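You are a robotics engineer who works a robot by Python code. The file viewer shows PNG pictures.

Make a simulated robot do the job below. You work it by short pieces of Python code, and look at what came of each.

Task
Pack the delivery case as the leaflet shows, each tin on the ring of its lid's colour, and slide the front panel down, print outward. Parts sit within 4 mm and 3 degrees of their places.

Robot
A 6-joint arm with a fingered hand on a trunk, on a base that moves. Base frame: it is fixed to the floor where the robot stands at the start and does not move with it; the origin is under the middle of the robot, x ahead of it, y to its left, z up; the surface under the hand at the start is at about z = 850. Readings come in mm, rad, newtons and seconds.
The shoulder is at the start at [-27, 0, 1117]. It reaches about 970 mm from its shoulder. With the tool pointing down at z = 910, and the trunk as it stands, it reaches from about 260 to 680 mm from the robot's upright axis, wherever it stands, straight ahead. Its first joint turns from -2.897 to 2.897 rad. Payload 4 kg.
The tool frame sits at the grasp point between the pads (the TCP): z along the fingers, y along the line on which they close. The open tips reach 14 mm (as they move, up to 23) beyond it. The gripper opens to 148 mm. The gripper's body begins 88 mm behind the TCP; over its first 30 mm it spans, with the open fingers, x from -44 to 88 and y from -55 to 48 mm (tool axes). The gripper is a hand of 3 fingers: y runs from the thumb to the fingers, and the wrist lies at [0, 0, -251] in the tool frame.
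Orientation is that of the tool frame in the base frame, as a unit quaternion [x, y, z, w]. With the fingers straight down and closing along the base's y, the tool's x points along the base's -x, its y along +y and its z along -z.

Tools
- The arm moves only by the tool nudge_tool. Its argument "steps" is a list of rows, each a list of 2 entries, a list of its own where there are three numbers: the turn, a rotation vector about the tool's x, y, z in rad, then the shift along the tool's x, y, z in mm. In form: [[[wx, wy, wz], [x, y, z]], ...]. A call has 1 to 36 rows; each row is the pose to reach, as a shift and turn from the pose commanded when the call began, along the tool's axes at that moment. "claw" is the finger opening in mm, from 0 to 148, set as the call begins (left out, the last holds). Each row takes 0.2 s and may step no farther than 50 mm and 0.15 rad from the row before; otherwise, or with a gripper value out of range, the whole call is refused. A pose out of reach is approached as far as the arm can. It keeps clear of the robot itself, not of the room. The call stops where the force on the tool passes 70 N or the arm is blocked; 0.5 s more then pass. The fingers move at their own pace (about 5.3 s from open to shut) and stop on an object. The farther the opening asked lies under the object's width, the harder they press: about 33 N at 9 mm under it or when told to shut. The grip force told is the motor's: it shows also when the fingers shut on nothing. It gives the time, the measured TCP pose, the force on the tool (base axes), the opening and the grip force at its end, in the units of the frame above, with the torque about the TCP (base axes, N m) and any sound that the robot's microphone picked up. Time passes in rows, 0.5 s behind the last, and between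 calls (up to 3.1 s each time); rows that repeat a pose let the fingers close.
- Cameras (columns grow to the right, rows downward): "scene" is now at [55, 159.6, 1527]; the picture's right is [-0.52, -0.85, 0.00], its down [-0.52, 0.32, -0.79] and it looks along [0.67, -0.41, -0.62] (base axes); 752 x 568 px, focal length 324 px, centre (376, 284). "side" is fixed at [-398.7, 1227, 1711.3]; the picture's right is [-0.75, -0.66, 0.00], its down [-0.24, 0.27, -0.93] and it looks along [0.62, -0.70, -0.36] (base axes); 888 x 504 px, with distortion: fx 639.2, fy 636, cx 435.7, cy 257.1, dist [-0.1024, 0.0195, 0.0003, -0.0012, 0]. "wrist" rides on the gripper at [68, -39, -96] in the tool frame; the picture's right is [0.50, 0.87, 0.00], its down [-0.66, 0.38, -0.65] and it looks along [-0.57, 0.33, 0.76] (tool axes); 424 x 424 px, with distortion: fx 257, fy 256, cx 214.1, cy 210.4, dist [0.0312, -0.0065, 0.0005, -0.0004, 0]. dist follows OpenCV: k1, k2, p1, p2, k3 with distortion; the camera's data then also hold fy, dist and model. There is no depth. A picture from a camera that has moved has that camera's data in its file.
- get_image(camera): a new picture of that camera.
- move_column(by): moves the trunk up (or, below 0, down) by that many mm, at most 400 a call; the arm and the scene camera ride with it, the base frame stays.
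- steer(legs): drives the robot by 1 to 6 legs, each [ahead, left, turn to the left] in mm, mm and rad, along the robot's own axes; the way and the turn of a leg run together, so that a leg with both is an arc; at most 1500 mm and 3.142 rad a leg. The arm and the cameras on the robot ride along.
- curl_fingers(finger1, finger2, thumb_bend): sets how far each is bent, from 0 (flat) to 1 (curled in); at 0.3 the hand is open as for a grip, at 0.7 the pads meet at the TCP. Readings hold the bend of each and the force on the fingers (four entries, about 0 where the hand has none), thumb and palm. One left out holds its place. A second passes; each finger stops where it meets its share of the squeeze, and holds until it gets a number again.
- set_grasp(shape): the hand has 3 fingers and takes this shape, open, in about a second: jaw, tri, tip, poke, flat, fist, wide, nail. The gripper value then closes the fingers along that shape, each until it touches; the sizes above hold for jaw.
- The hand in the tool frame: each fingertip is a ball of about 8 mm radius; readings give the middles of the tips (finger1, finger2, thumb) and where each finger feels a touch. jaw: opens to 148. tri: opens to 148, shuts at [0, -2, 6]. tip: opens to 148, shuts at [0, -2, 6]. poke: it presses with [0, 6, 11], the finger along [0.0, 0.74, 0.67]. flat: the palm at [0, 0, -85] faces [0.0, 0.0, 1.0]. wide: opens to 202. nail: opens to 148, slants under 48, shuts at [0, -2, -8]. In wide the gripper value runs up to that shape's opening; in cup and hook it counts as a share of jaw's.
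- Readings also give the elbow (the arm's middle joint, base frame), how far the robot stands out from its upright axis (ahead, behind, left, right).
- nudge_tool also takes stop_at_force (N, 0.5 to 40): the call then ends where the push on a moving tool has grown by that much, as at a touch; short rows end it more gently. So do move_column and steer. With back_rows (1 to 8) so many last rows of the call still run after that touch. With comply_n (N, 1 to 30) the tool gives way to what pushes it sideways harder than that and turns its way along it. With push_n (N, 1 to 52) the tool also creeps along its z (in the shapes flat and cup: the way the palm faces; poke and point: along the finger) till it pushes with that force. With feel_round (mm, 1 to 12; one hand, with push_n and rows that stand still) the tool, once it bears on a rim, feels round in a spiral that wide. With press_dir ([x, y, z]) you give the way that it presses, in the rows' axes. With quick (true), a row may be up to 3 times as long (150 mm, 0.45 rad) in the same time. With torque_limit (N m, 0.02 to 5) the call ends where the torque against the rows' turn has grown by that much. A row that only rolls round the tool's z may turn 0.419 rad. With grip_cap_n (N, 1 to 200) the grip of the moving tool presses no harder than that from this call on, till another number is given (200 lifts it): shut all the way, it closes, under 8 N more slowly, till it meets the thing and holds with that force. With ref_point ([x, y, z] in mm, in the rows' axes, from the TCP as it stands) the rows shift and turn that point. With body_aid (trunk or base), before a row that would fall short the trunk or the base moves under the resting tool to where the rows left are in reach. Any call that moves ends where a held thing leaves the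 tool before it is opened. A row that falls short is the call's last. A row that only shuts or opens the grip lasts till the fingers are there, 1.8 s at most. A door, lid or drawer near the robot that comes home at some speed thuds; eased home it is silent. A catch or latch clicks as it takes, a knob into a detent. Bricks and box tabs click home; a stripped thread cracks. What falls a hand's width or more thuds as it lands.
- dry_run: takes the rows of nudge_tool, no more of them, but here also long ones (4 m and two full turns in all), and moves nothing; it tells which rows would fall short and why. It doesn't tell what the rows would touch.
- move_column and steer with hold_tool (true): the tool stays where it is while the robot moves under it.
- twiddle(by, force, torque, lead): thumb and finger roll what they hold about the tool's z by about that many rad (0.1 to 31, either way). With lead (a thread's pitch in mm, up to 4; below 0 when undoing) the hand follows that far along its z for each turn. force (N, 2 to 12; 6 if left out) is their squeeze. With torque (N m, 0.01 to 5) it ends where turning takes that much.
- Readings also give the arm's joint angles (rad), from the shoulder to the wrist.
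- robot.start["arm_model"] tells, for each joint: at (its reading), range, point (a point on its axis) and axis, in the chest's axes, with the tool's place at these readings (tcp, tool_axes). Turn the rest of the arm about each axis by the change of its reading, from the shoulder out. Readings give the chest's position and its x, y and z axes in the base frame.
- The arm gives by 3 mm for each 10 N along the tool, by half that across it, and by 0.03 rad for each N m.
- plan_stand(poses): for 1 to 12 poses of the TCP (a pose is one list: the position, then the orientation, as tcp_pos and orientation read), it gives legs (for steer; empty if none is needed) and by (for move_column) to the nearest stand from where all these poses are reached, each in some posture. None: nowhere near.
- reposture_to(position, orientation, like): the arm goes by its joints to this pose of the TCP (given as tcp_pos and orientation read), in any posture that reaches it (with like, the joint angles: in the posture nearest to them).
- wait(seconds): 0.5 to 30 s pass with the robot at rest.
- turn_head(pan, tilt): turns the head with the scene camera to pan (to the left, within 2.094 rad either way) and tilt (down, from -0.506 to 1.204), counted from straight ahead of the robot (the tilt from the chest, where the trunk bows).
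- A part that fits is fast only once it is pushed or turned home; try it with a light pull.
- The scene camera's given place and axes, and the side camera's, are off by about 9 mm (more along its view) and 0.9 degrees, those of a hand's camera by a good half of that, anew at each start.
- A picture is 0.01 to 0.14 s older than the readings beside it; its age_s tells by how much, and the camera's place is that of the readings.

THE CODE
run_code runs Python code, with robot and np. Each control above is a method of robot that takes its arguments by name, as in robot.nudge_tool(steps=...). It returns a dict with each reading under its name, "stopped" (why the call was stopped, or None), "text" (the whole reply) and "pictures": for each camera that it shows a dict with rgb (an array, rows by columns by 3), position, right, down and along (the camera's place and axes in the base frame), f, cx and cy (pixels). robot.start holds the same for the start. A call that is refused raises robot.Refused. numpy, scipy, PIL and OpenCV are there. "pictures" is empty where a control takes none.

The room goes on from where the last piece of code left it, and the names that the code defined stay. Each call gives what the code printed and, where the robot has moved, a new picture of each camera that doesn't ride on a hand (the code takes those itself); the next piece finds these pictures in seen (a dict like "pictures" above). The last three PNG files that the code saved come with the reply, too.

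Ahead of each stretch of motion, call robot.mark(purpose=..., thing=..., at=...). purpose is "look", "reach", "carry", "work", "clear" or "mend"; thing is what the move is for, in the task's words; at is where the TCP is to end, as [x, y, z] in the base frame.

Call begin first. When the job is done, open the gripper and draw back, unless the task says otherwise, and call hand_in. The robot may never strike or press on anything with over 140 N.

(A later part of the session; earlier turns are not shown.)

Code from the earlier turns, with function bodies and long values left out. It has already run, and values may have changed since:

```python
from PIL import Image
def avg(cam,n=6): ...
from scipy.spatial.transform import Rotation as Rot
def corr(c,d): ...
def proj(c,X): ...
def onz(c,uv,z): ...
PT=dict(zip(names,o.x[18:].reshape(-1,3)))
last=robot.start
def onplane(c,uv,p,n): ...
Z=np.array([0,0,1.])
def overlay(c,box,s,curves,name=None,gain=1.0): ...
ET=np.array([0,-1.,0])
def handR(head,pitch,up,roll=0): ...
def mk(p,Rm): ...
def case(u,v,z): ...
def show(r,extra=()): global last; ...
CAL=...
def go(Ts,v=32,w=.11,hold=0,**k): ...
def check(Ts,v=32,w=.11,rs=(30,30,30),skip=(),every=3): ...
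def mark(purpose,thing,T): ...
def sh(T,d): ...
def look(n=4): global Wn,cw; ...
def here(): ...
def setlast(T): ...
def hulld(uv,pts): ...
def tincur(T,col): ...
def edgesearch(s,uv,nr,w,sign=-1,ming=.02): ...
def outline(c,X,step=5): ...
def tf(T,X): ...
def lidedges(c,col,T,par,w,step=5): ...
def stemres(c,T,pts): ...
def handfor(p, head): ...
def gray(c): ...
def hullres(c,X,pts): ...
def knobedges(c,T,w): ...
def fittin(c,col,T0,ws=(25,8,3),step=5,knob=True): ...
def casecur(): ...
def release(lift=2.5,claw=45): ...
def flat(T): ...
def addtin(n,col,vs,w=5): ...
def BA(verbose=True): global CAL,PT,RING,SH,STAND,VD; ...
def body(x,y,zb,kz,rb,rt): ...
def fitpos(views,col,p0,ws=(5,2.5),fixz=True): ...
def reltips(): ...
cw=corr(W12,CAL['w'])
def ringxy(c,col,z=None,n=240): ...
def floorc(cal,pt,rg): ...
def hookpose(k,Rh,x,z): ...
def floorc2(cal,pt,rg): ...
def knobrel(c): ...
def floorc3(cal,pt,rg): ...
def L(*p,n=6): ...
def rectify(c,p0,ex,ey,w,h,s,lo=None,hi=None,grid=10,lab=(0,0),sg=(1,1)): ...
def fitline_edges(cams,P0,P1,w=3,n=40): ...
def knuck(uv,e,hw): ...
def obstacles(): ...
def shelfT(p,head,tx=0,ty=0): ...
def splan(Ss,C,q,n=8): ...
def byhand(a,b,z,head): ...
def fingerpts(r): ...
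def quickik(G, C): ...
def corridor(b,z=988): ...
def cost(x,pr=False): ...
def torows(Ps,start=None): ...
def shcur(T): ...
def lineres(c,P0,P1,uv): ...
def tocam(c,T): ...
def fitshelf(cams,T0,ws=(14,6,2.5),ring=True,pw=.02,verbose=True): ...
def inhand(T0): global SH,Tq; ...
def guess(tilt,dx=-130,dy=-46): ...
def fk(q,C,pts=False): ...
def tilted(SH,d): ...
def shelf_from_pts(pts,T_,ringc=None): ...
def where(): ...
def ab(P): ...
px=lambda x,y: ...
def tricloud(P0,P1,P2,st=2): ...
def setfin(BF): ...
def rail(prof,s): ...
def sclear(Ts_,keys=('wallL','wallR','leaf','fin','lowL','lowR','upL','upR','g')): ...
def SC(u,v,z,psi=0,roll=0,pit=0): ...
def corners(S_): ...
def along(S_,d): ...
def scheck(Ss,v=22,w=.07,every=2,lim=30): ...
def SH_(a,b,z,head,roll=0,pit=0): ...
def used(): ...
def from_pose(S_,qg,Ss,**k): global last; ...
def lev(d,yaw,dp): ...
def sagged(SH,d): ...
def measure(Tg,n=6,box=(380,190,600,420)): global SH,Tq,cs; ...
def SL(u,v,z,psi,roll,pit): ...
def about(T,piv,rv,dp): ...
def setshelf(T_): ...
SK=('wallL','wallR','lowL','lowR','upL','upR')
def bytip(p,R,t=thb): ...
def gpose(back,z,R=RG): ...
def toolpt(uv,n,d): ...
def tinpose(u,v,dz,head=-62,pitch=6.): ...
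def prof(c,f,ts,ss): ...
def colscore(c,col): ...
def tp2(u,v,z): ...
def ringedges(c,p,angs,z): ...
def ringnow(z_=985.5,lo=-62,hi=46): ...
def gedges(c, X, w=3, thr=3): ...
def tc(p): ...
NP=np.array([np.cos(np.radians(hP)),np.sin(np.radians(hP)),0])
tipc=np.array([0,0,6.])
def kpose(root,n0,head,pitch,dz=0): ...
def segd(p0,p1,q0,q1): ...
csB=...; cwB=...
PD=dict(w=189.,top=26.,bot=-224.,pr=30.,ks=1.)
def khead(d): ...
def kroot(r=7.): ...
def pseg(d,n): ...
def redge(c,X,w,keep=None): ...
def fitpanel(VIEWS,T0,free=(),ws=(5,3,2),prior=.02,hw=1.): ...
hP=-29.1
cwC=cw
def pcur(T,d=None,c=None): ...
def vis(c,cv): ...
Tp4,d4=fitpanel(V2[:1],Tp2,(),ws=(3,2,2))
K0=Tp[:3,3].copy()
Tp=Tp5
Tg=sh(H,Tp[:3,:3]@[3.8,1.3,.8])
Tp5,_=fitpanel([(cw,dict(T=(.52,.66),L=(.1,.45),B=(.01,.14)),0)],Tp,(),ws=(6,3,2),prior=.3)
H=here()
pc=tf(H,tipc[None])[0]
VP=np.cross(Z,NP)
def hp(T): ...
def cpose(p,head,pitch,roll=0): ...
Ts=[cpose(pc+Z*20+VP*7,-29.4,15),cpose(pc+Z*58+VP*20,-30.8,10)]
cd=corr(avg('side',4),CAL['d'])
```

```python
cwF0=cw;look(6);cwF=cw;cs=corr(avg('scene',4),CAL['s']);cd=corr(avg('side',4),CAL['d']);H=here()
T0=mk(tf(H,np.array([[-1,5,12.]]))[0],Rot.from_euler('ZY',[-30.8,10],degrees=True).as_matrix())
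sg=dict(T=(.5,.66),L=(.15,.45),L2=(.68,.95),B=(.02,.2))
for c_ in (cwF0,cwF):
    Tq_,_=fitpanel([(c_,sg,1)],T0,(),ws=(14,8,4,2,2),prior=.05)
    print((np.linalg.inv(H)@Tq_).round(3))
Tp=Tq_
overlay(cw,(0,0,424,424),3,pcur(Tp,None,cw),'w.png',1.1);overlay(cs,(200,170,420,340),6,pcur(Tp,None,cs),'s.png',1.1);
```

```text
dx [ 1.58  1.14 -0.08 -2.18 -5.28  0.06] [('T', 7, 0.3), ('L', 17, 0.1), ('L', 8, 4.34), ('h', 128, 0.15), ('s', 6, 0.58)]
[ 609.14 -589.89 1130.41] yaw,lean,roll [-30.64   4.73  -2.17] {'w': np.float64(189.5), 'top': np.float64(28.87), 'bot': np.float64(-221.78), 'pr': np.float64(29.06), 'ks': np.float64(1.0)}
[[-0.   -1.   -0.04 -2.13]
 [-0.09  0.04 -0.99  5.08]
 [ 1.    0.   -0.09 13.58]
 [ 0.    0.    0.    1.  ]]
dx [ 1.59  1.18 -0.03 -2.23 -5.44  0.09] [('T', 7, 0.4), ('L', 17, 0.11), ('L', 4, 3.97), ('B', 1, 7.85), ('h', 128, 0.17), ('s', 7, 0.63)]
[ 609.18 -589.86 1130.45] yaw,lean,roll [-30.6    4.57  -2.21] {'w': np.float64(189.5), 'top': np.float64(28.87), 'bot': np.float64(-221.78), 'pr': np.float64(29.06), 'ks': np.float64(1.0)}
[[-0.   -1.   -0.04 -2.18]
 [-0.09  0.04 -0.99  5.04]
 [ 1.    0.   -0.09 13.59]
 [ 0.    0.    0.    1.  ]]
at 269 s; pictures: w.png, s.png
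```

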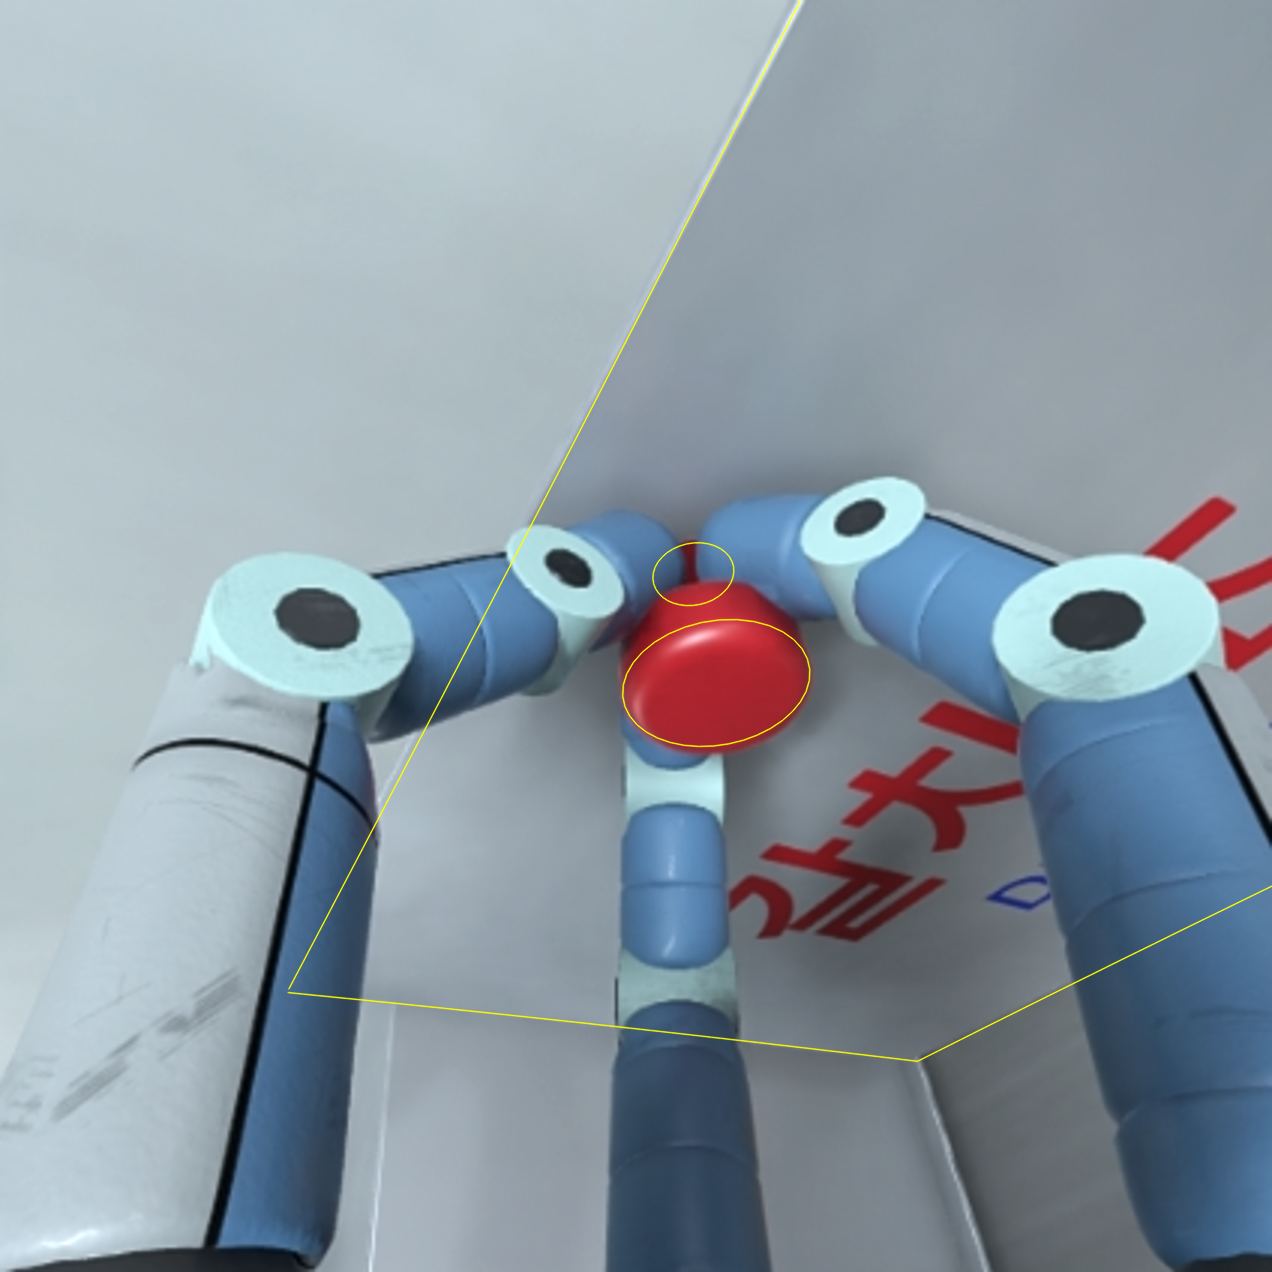

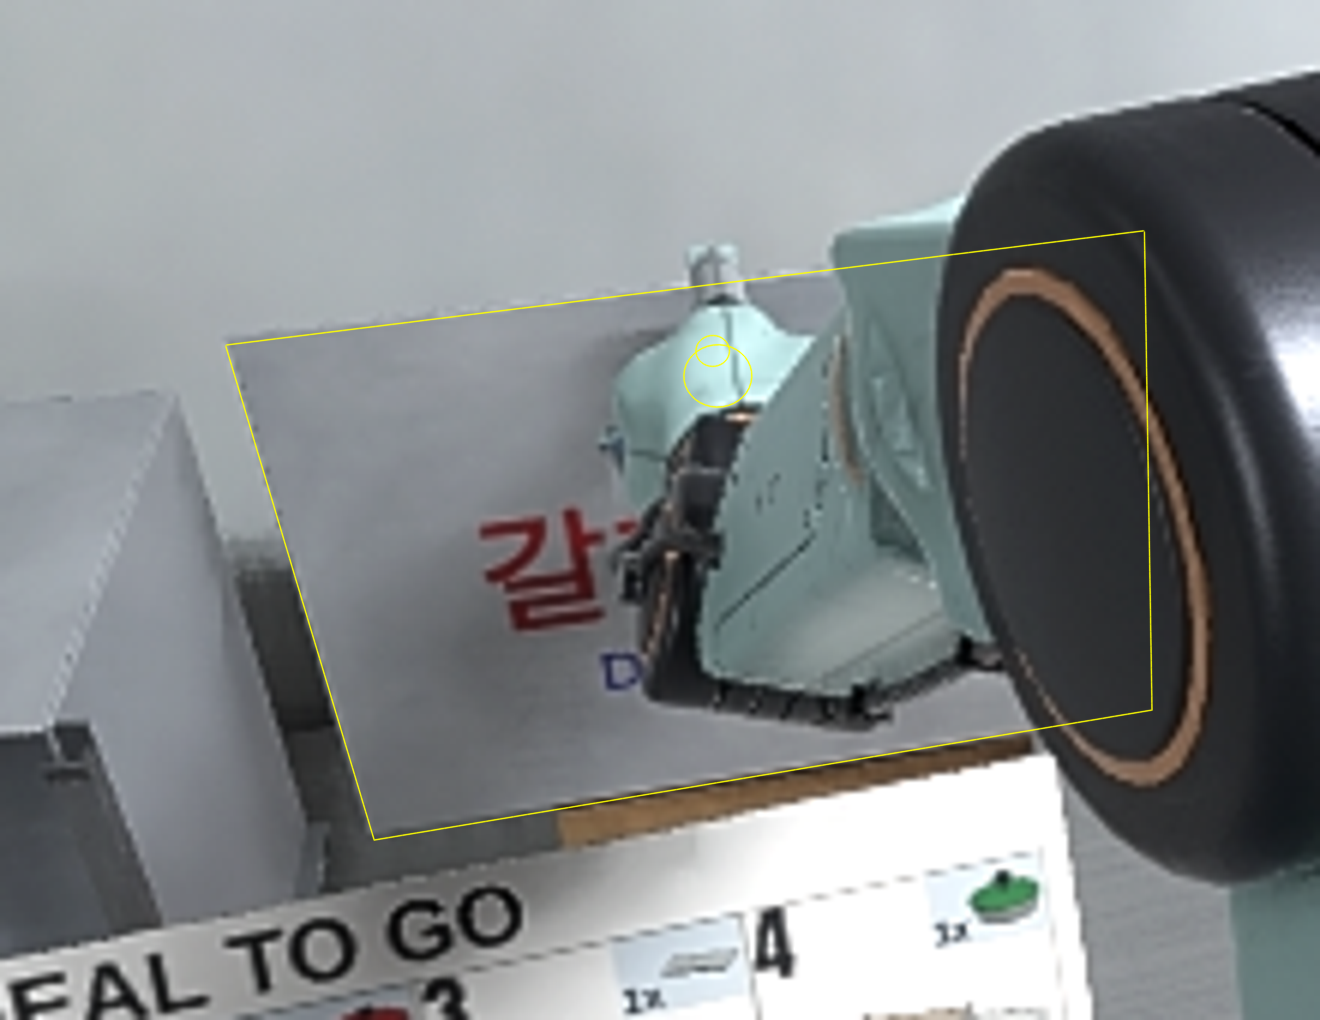

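```python
Tst=mk(np.r_[606.2,-612.3,1077.7]+NP*2.0,Rot.from_euler('Z',-29.13,degrees=True).as_matrix()) # slot frame (panel face at the slot)
for c_,nm in((cwB,'w.png'),(cwC,'w2.png')):
    p=proj(c_,tf(Tst,np.array([[-20,110,-200.]])))[0].astype(int);print(p-[35,35])
    overlay(c_,(p[0]-35,p[1]-35,p[0]+45,p[1]+45),14,[],nm,1.4)
Tq_,_=fitpanel([(cw,dict(T=(.5,.66),L=(.15,.45),L2=(.68,.95),B=(.02,.2)),1),(cs,dict(T=(.02,.45),L=(.05,.95),B=(.02,.8)),0),(cd,dict(T=(.02,.4),L=(.05,.4)),0)],Tp,(),ws=(3,2,2),prior=.05)
print(tf(np.linalg.inv(Tst)@Tq_,np.array([[1,y,PD['bot']] for y in(100,0,-140)])))
a_=overlay(csB,(280,285,385,325),12,[],None,1.3);b_=overlay(cs,(280,285,385,325),12,[],None,1.3);Image.fromarray(np.vstack([a_,b_])).save('s.png')
```

```text
[286 185]
[271 230]
dx [-0.26 -0.27  0.33  0.51 -0.18 -0.02] [('T', 9, 0.36), ('L', 16, 0.09), ('L', 15, 0.24), ('B', 10, 0.06), ('h', 129, 0.2), ('s', 9, 0.52), ('T', 25, 0.27), ('L', 53, 0.09), ('B', 46, 0.16), ('T', 22, 0.2), ('L', 18, 0.74)]
[ 608.85 -589.96 1130.81] yaw,lean,roll [-30.61   4.39  -1.7 ] {'w': np.float64(189.5), 'top': np.float64(28.87), 'bot': np.float64(-221.78), 'pr': np.float64(29.06), 'ks': np.float64(1.0)}
[[ -24.32  114.59 -170.96]
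 [ -26.68   14.66 -168.  ]
 [ -29.98 -125.24 -163.86]]
at 269 s; pictures: w.png, w2.png, s.png
```

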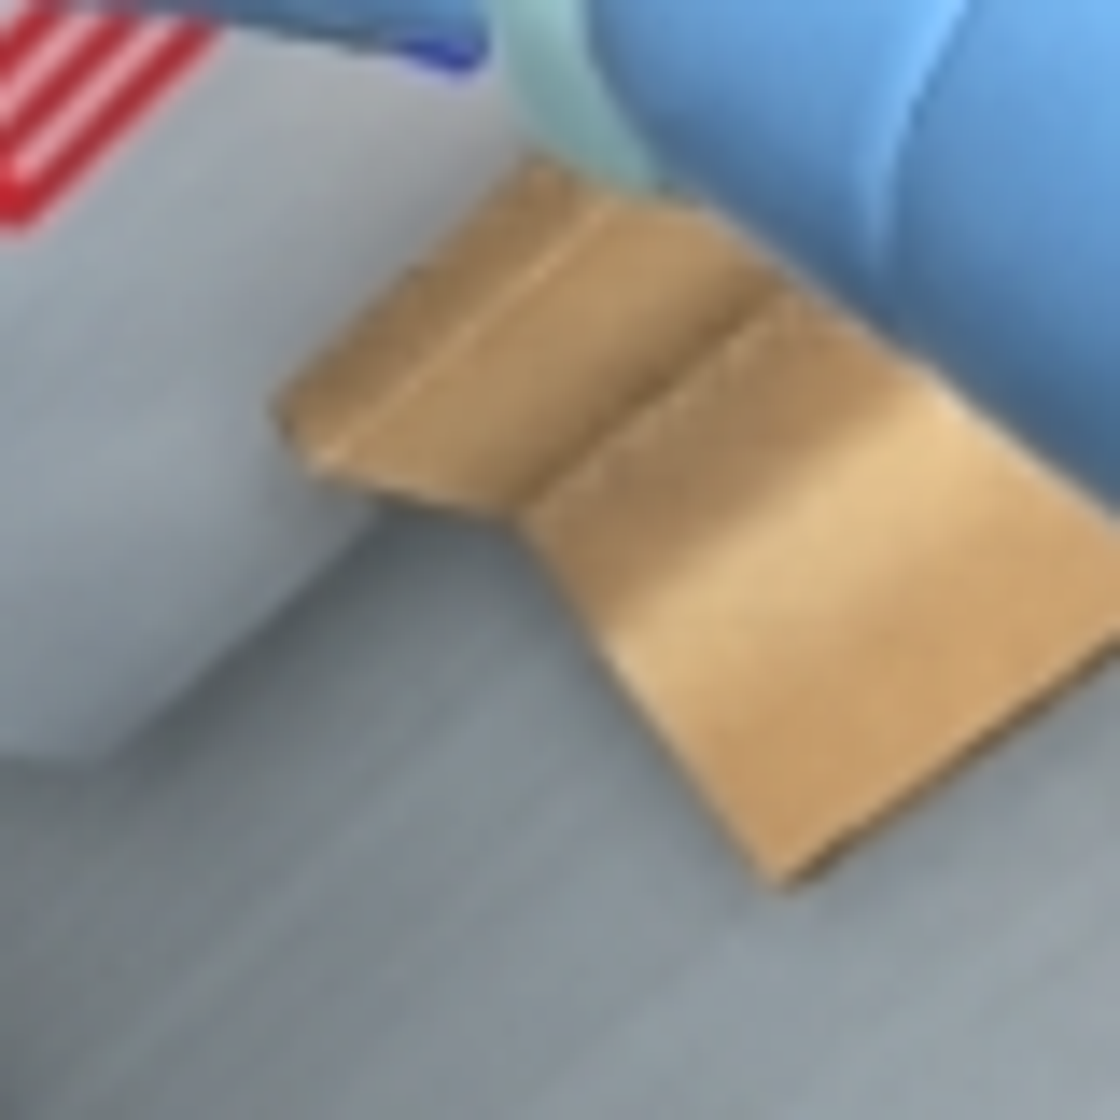

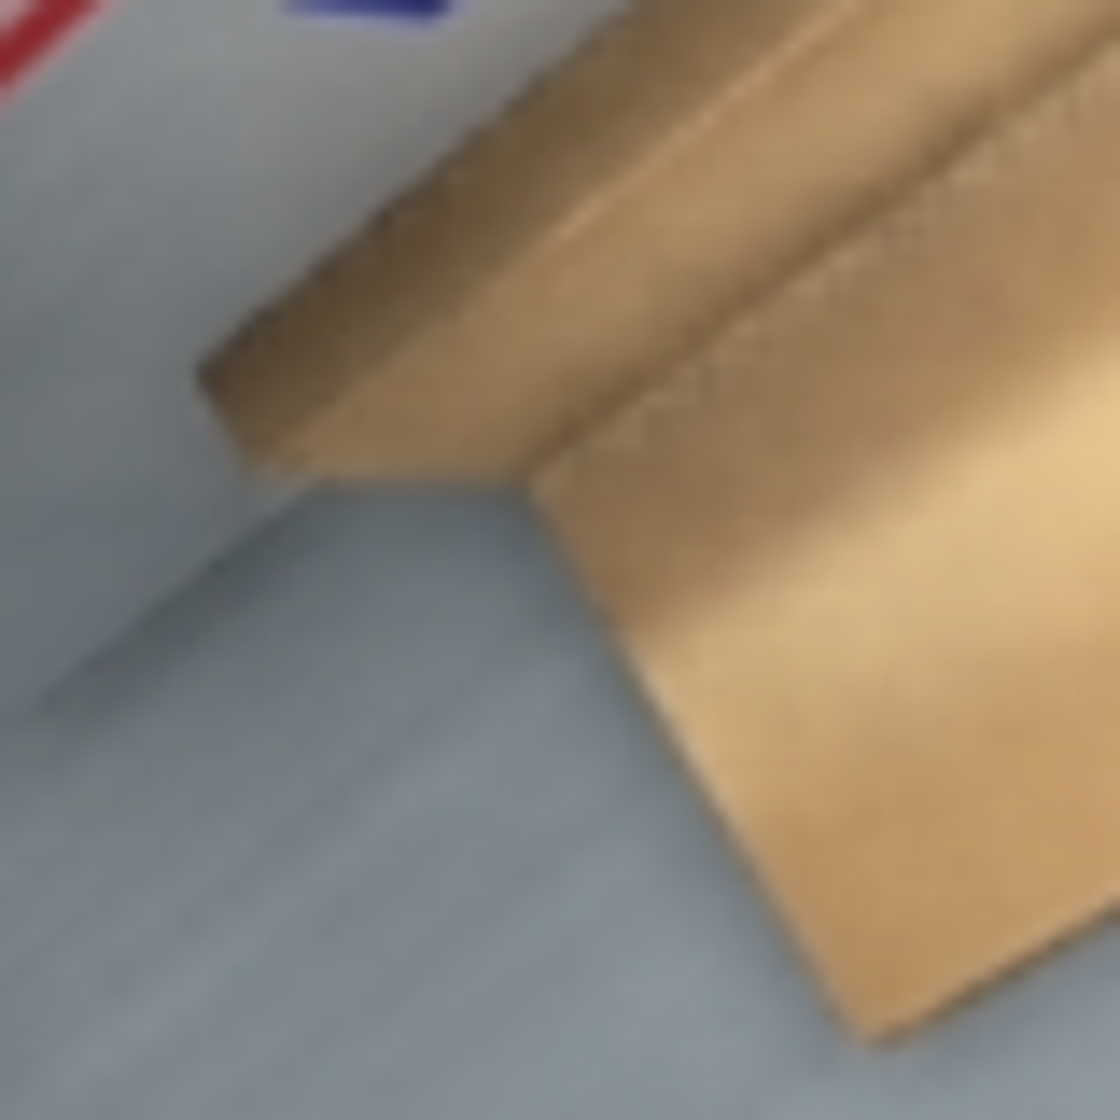

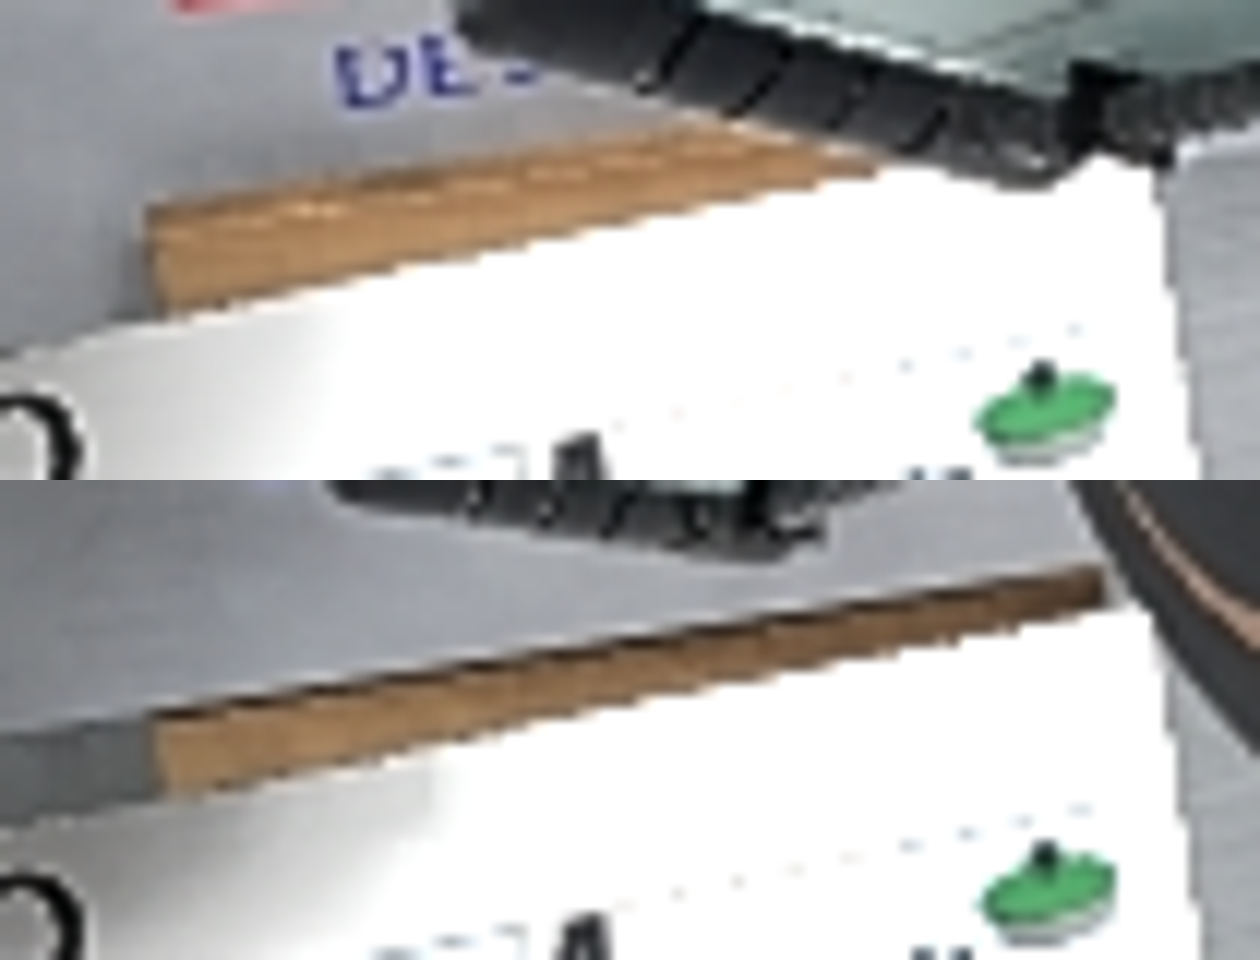

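```python
Tsi=np.linalg.inv(Tst)
for c_,o_,pts in((cwB,(286,185),[(272,410),(318,468),(515,522),(780,888)]),(cwC,(271,230),[(195,372),(255,470),(525,485),(870,1046)])):
    uv=np.array(pts)/14+o_;f=tf(Tsi,np.ravel(onz(c_,uv[2],855.5))[None])[0];print(f)
    for p in uv: print('  ',tf(Tsi,np.ravel(onplane(c_,p,tf(Tst,f[None])[0],Tst[:3,1]))[None])[0])
for p in ([147,208],[150,238]): print(tf(Tsi,np.ravel(onz(csB,np.array(p)/12+[280,285],891.5))[None]))
print(tf(Tsi,np.ravel(onz(csB,np.array([700,125])/12+[280,285],891.5))[None]))
```

```text
[ -11.65  119.34 -222.2 ]
   [  -1.32  119.34 -182.35]
   [ -10.36  119.34 -184.19]
   [ -11.65  119.34 -222.2 ]
   [ -67.1   119.34 -224.69]
[ -12.48  119.26 -222.2 ]
   [  -1.33  119.26 -182.26]
   [ -11.61  119.26 -183.22]
   [ -12.48  119.26 -222.2 ]
   [ -67.89  119.26 -223.73]
[[   2.85  119.37 -186.2 ]]
[[  -8.64  119.26 -186.2 ]]
[[   2.64  -18.02 -186.2 ]]
at 269 s; pictures: none, as the robot has not moved
```

```python
Tp=Tq_;H=here();setlast(H);GP=np.linalg.inv(H)@Tp
pb=tf(Tp,np.array([[1,0,PD['bot']]]))[0]
T1=about(H,pb,[0,0,1.48],Tst[:3,:3]@[20,0,-5]);T2=sh(T1,[0,0,-11])
mark('mend','front panel',T2)
r=go([T1,T2],v=6,w=.04)
def pview(T0,segs_s=dict(T=(.02,.4),L=(.05,.95),B=(.02,.8)),ws=(4,2,2)):
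    global cs,cd
    look(4);cs=corr(avg('scene',4),CAL['s']);cd=corr(avg('side',4),CAL['d'])
    T_,_=fitpanel([(cw,dict(T=(.5,.66),L=(.15,.45),L2=(.68,.95),B=(.02,.2)),1),(cs,segs_s,0)],here()@T0,(),ws=ws,prior=.05)
    G_=np.linalg.inv(here())@T_;print('in hand',G_[:3,3].round(1),'yaw,pitch,roll',np.degrees([G_[0,0],G_[1,0],G_[0,2]]).round(1));return T_,G_
Tp,GP=pview(GP)
print(tf(Tsi@Tp,np.array([[1,y,PD['bot']] for y in(100,0,-135)])))
overlay(cw,(0,0,424,424),3,pcur(Tp,None,cw),'w.png',1.1);overlay(cs,(200,170,420,340),6,[],'s.png',1.1);
```

```text
stopped None; t 270.8; tcp_pos [614.2, -594.9, 1122.8]; wrist_force [-0.2, 0.4, 0.6]; wrist_torque [0.04, 0.02, 0.01]; finger_gap 17.6; finger_force 12.1; bend [0.69, 0.68, 0.67]; finger forces [8.3, 8.6, 0.0, 0.0, 5.5, 0.0]; fingertips [[10.9, 4.8, 3.0], [-12.3, 5.0, 4.7], [0.3, -8.9, 1.2]]; q [   6.   34.   91. -159.   34.  -15.]
  > touch: [[6.1, 3.4, 1.8], [-9.3, 5.8, 1.7], [-0.2, -5.0, 0.9]]
  > joints allow a turn about the tool's z of: [3.142, -2.618]
rows 8 err mm [-0.52  0.02  1.05] deg [ 0.06  0.15 -0.05]
dx [ 0.3   0.17  1.27  1.39 -0.56 -0.32] [('T', 9, 0.81), ('L', 18, 0.11), ('L', 16, 0.12), ('B', 10, 0.15), ('h', 128, 0.16), ('s', 6, 1.04), ('T', 22, 0.31), ('L', 53, 0.12), ('B', 45, 0.15)]
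[ 627.02 -599.49 1117.09] yaw,lean,roll [-29.46   3.99  -0.29] {'w': np.float64(189.5), 'top': np.float64(28.87), 'bot': np.float64(-221.78), 'pr': np.float64(29.06), 'ks': np.float64(1.0)}
in hand [-2.1  3.4 13.5] yaw,pitch,roll [ 0.2 -6.1 -0.3]
[[  -3.93  120.3  -182.43]
 [  -4.47   20.3  -181.92]
 [  -5.2  -114.7  -181.23]]
at 271 s; pictures: scene, side, w.png, s.png
```

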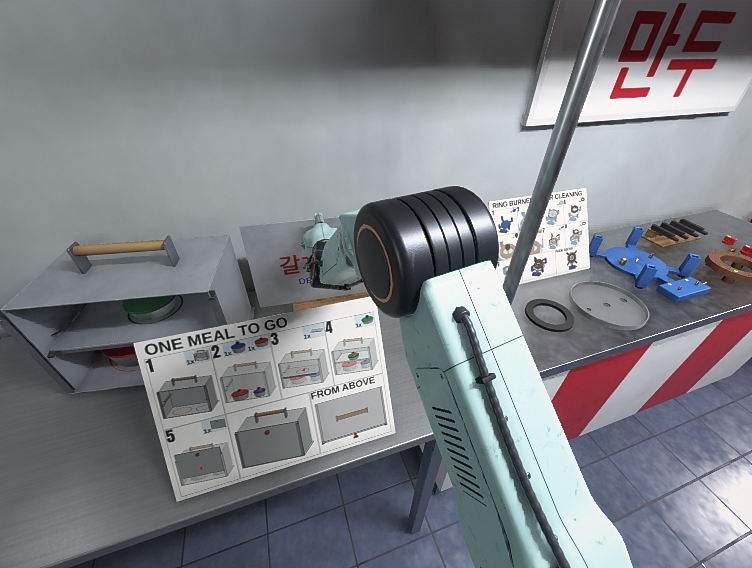

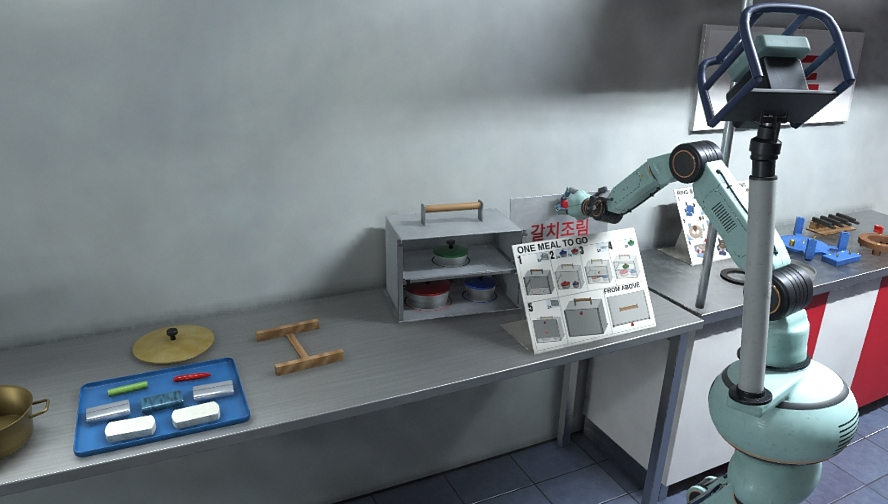

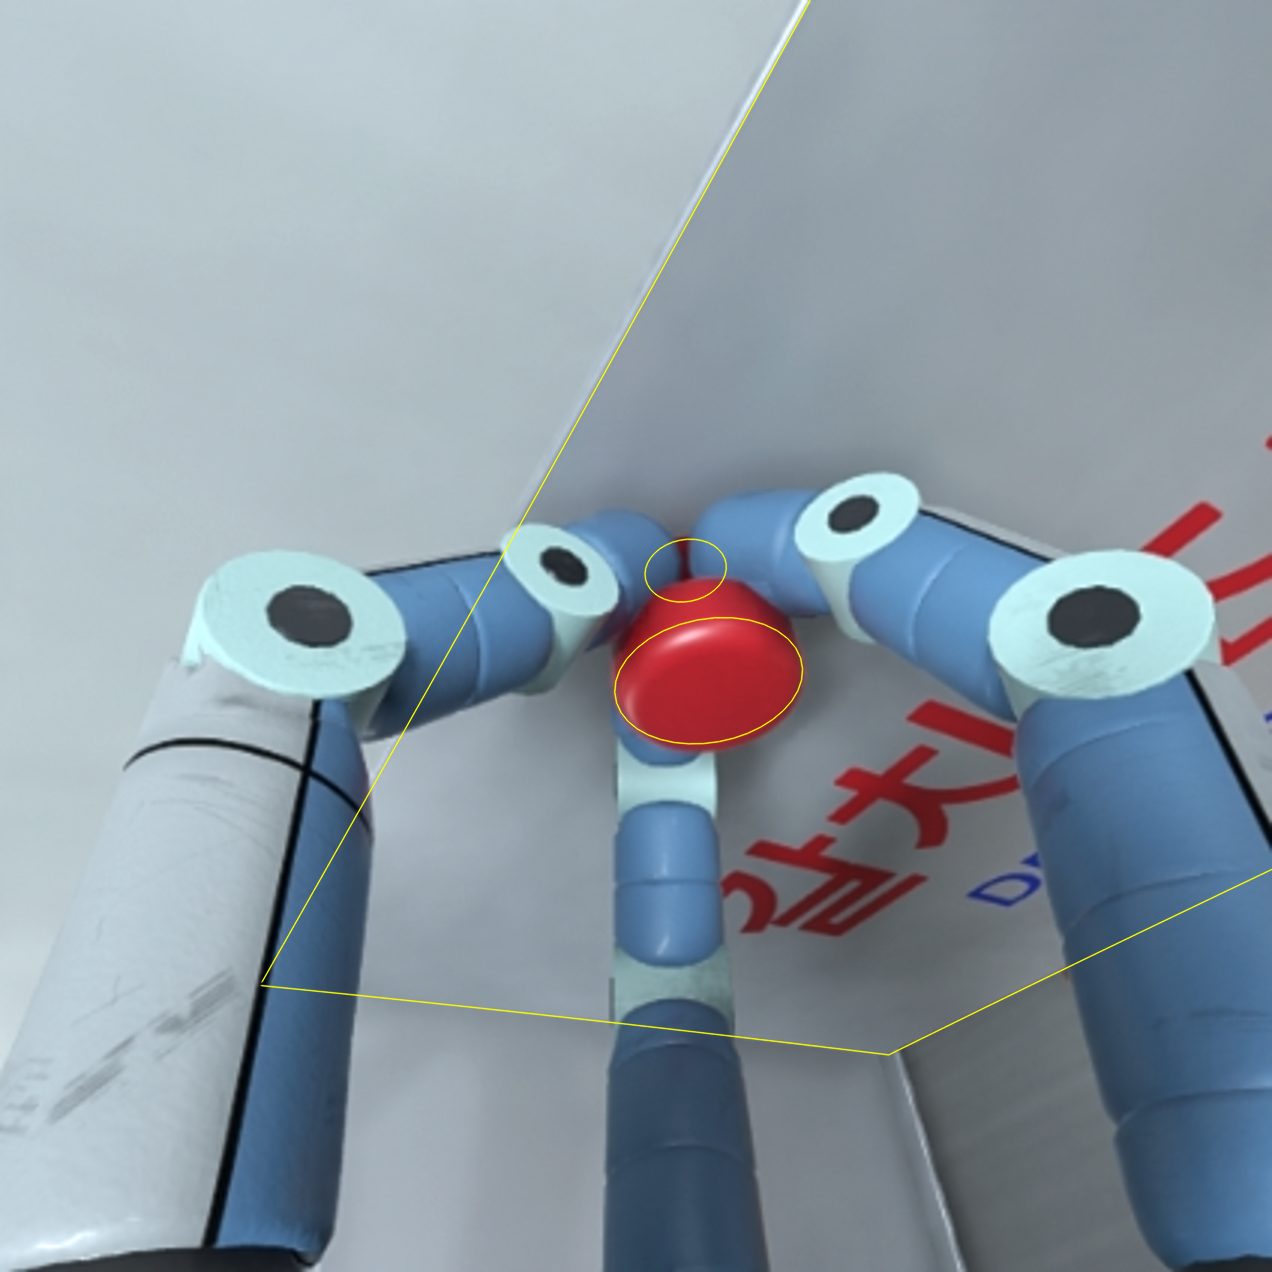

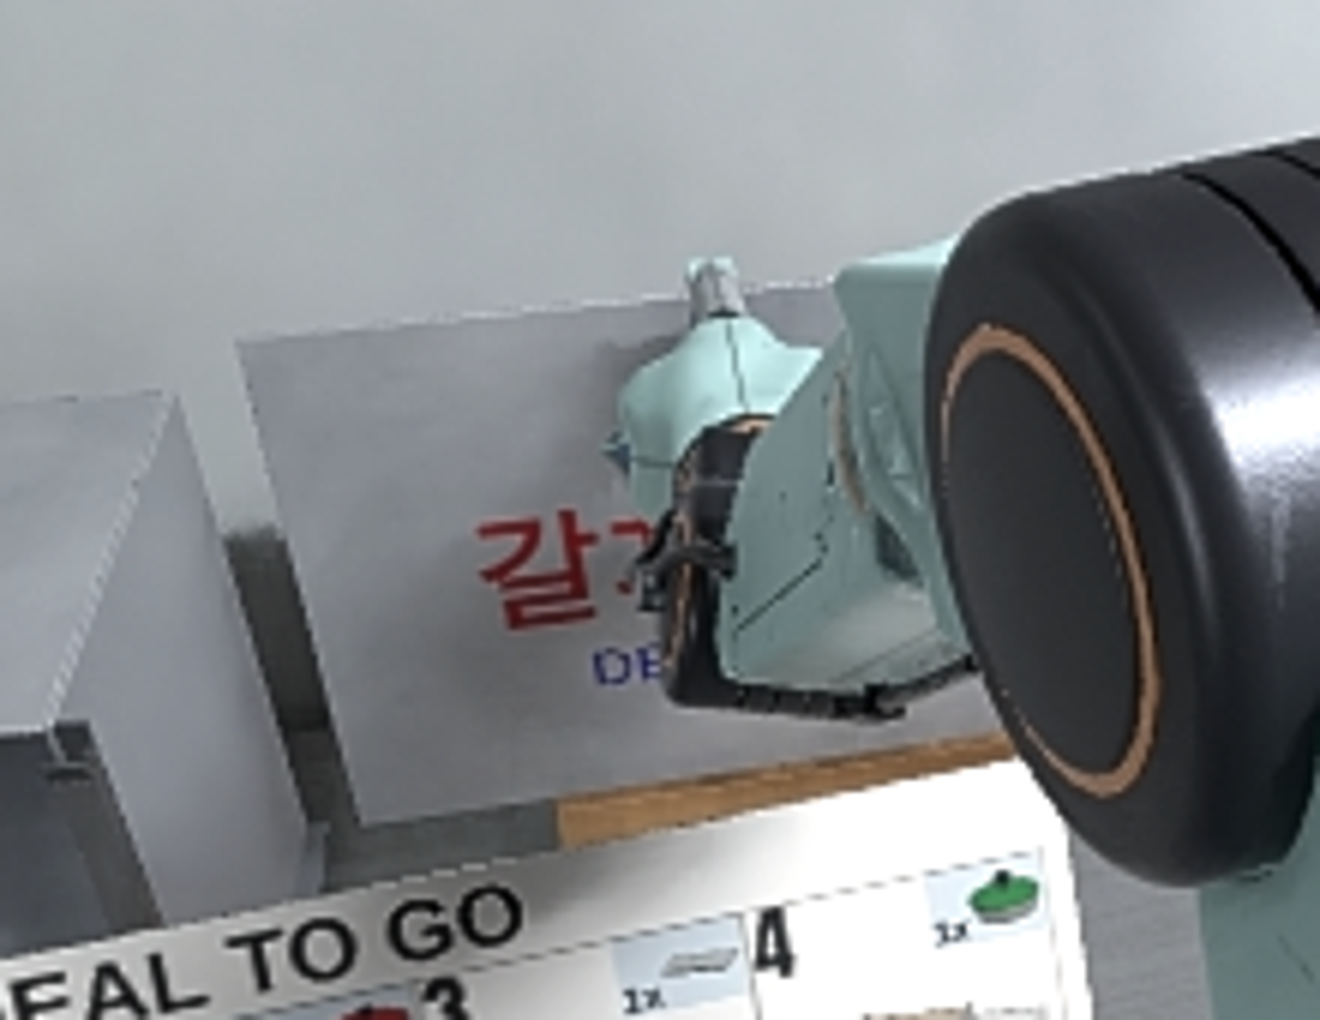

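```python
r=robot.curl_fingers(thumb_bend=0.645);show(r)
Tp,GP=pview(GP)
print(tf(Tsi@Tp,np.array([[1,y,PD['bot']] for y in(100,0,-135)])))
overlay(cw,(100,100,380,380),4,pcur(Tp,None,cw),'w.png',1.1);
```

```text
stopped None; t 272.1; tcp_pos [614.6, -595.0, 1122.4]; wrist_force [0.7, -0.6, -0.7]; wrist_torque [-0.01, -0.02, 0.0]; finger_gap 5.6; finger_force 7.5; bend [0.69, 0.68, 0.65]; finger forces [6.3, 6.9, 0.0, 0.1, 2.4, 0.0]; fingertips [[11.0, 3.8, 3.7], [-12.3, 5.0, 4.7], [-0.3, -12.7, 1.8]]; q [   6.   34.   90. -159.   34.  -15.]
  > mean force: [0.16, 0.08, -0.8]
  > touch: [[5.7, 3.8, 1.3], [-9.1, 5.2, 1.5], [0.5, -12.3, 11.9]]
dx [ 0.27 -0.3   0.68  0.07  0.24  0.04] [('T', 9, 0.54), ('L', 18, 0.11), ('L', 16, 0.11), ('B', 10, 0.16), ('h', 138, 0.19), ('s', 14, 0.52), ('T', 22, 0.37), ('L', 53, 0.15), ('B', 45, 0.15)]
[ 627.56 -600.   1117.29] yaw,lean,roll [-29.44   4.22  -0.23] {'w': np.float64(189.5), 'top': np.float64(28.87), 'bot': np.float64(-221.78), 'pr': np.float64(29.06), 'ks': np.float64(1.0)}
in hand [-1.8  2.7 13.7] yaw,pitch,roll [ 0.1 -5.8 -0.3]
[[  -4.17  120.34 -182.06]
 [  -4.67   20.34 -181.65]
 [  -5.36 -114.65 -181.1 ]]
at 272 s; pictures: scene, side, w.png
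```

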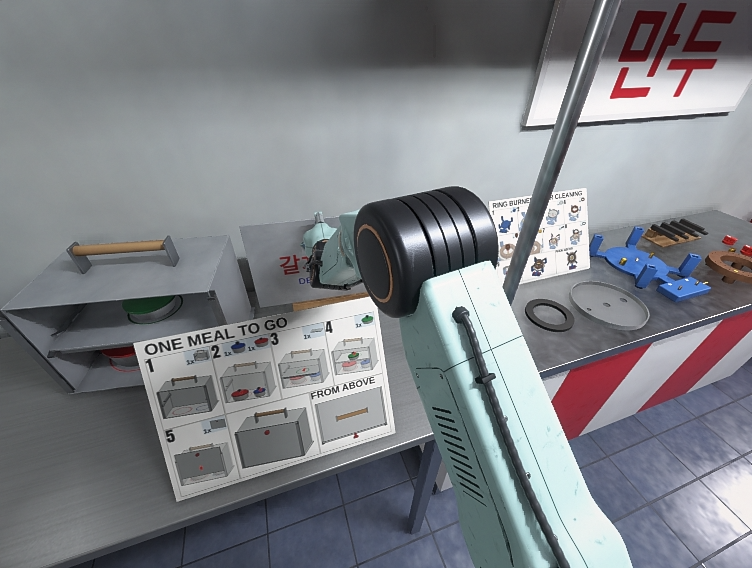

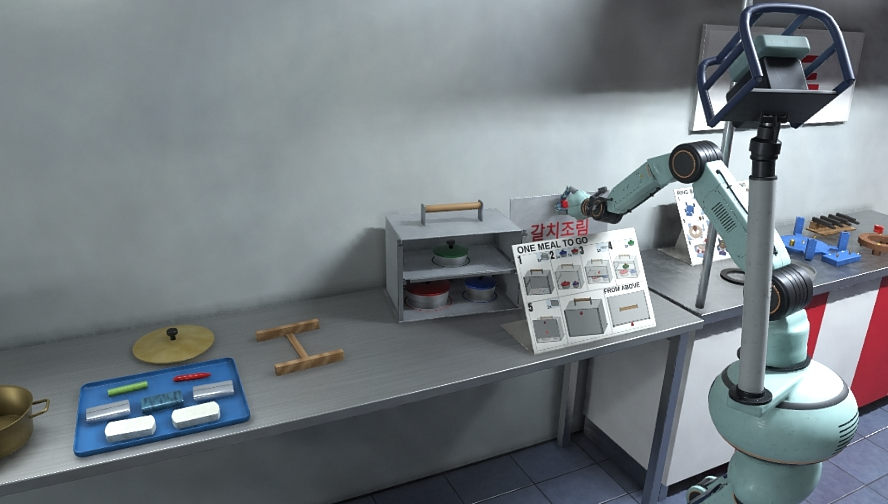

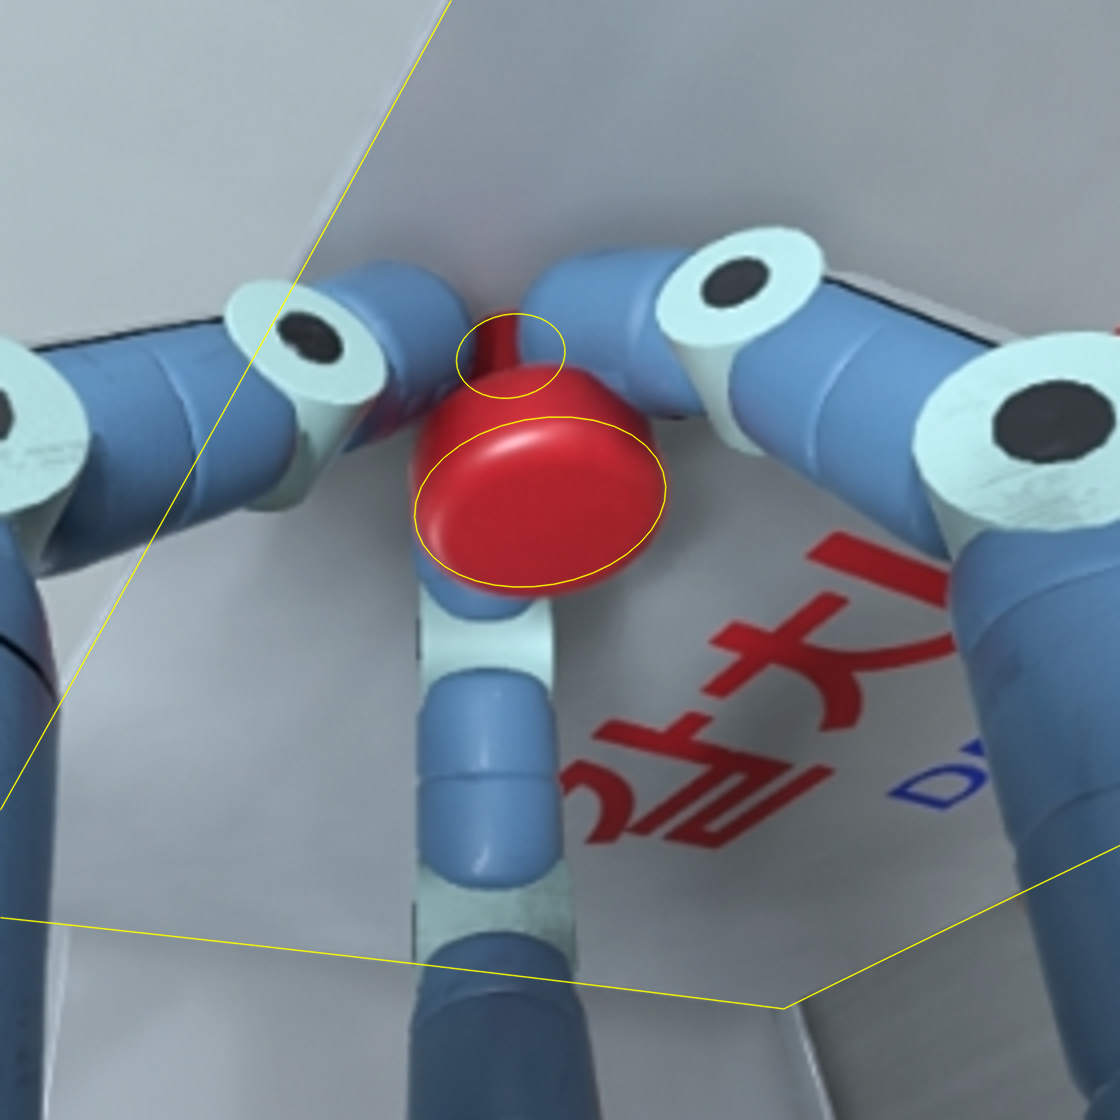

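```python
H=here();setlast(H)
r=go([sh(H,-Tp[:3,2]*7.5-Tp[:3,0]*.5)],v=2.5)
Tp,GP=pview(sh(GP,[0,-5,0]),ws=(10,4,2,2))
print(tf(Tsi@Tp,np.array([[1,y,PD['bot']] for y in(100,0,-135)])))
overlay(cw,(100,100,380,380),4,pcur(Tp,None,cw),'w.png',1.1);overlay(cd,(500,150,700,280),7,[],'d.png',1.2);
```

```text
stopped None; t 273.8; tcp_pos [614.3, -594.1, 1116.7]; wrist_force [0.2, -1.7, 3.4]; wrist_torque [-0.04, -0.04, -0.05]; finger_gap 6.3; finger_force 8.6; bend [0.7, 0.69, 0.63]; finger forces [4.7, 3.9, 0.0, 0.0, 8.2, 0.1]; fingertips [[9.0, 4.5, 4.1], [-11.0, 5.5, 3.0], [0.7, -14.8, 1.6]]; q [   6.   34.   91. -159.   35.  -15.]
  > touch: [[4.8, 1.9, 1.0], [-8.2, 3.4, -1.4], [0.8, -14.1, 4.6]]
  > joints allow a turn about the tool's z of: [3.142, -2.793]
rows 6 err mm [-0.11  0.65  1.76] deg [-0.14 -0.48 -0.19]
dx [-0.42 -0.19  0.98 -0.08  0.2   0.09] [('T', 9, 0.34), ('L', 18, 0.09), ('L', 15, 0.1), ('B', 10, 0.23), ('h', 132, 0.2), ('s', 18, 0.34), ('T', 22, 0.49), ('L', 53, 0.19), ('B', 44, 0.29)]
[ 627.37 -599.42 1117.54] yaw,lean,roll [-29.53   3.99  -0.26] {'w': np.float64(189.5), 'top': np.float64(28.87), 'bot': np.float64(-221.78), 'pr': np.float64(29.06), 'ks': np.float64(1.0)}
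in hand [-1.6 -3.2 13.2] yaw,pitch,roll [ 0.  -5.6 -0.3]
[[  -3.53  120.68 -181.92]
 [  -4.19   20.68 -181.47]
 [  -5.09 -114.32 -180.86]]
at 274 s; pictures: scene, side, w.png, d.png
```

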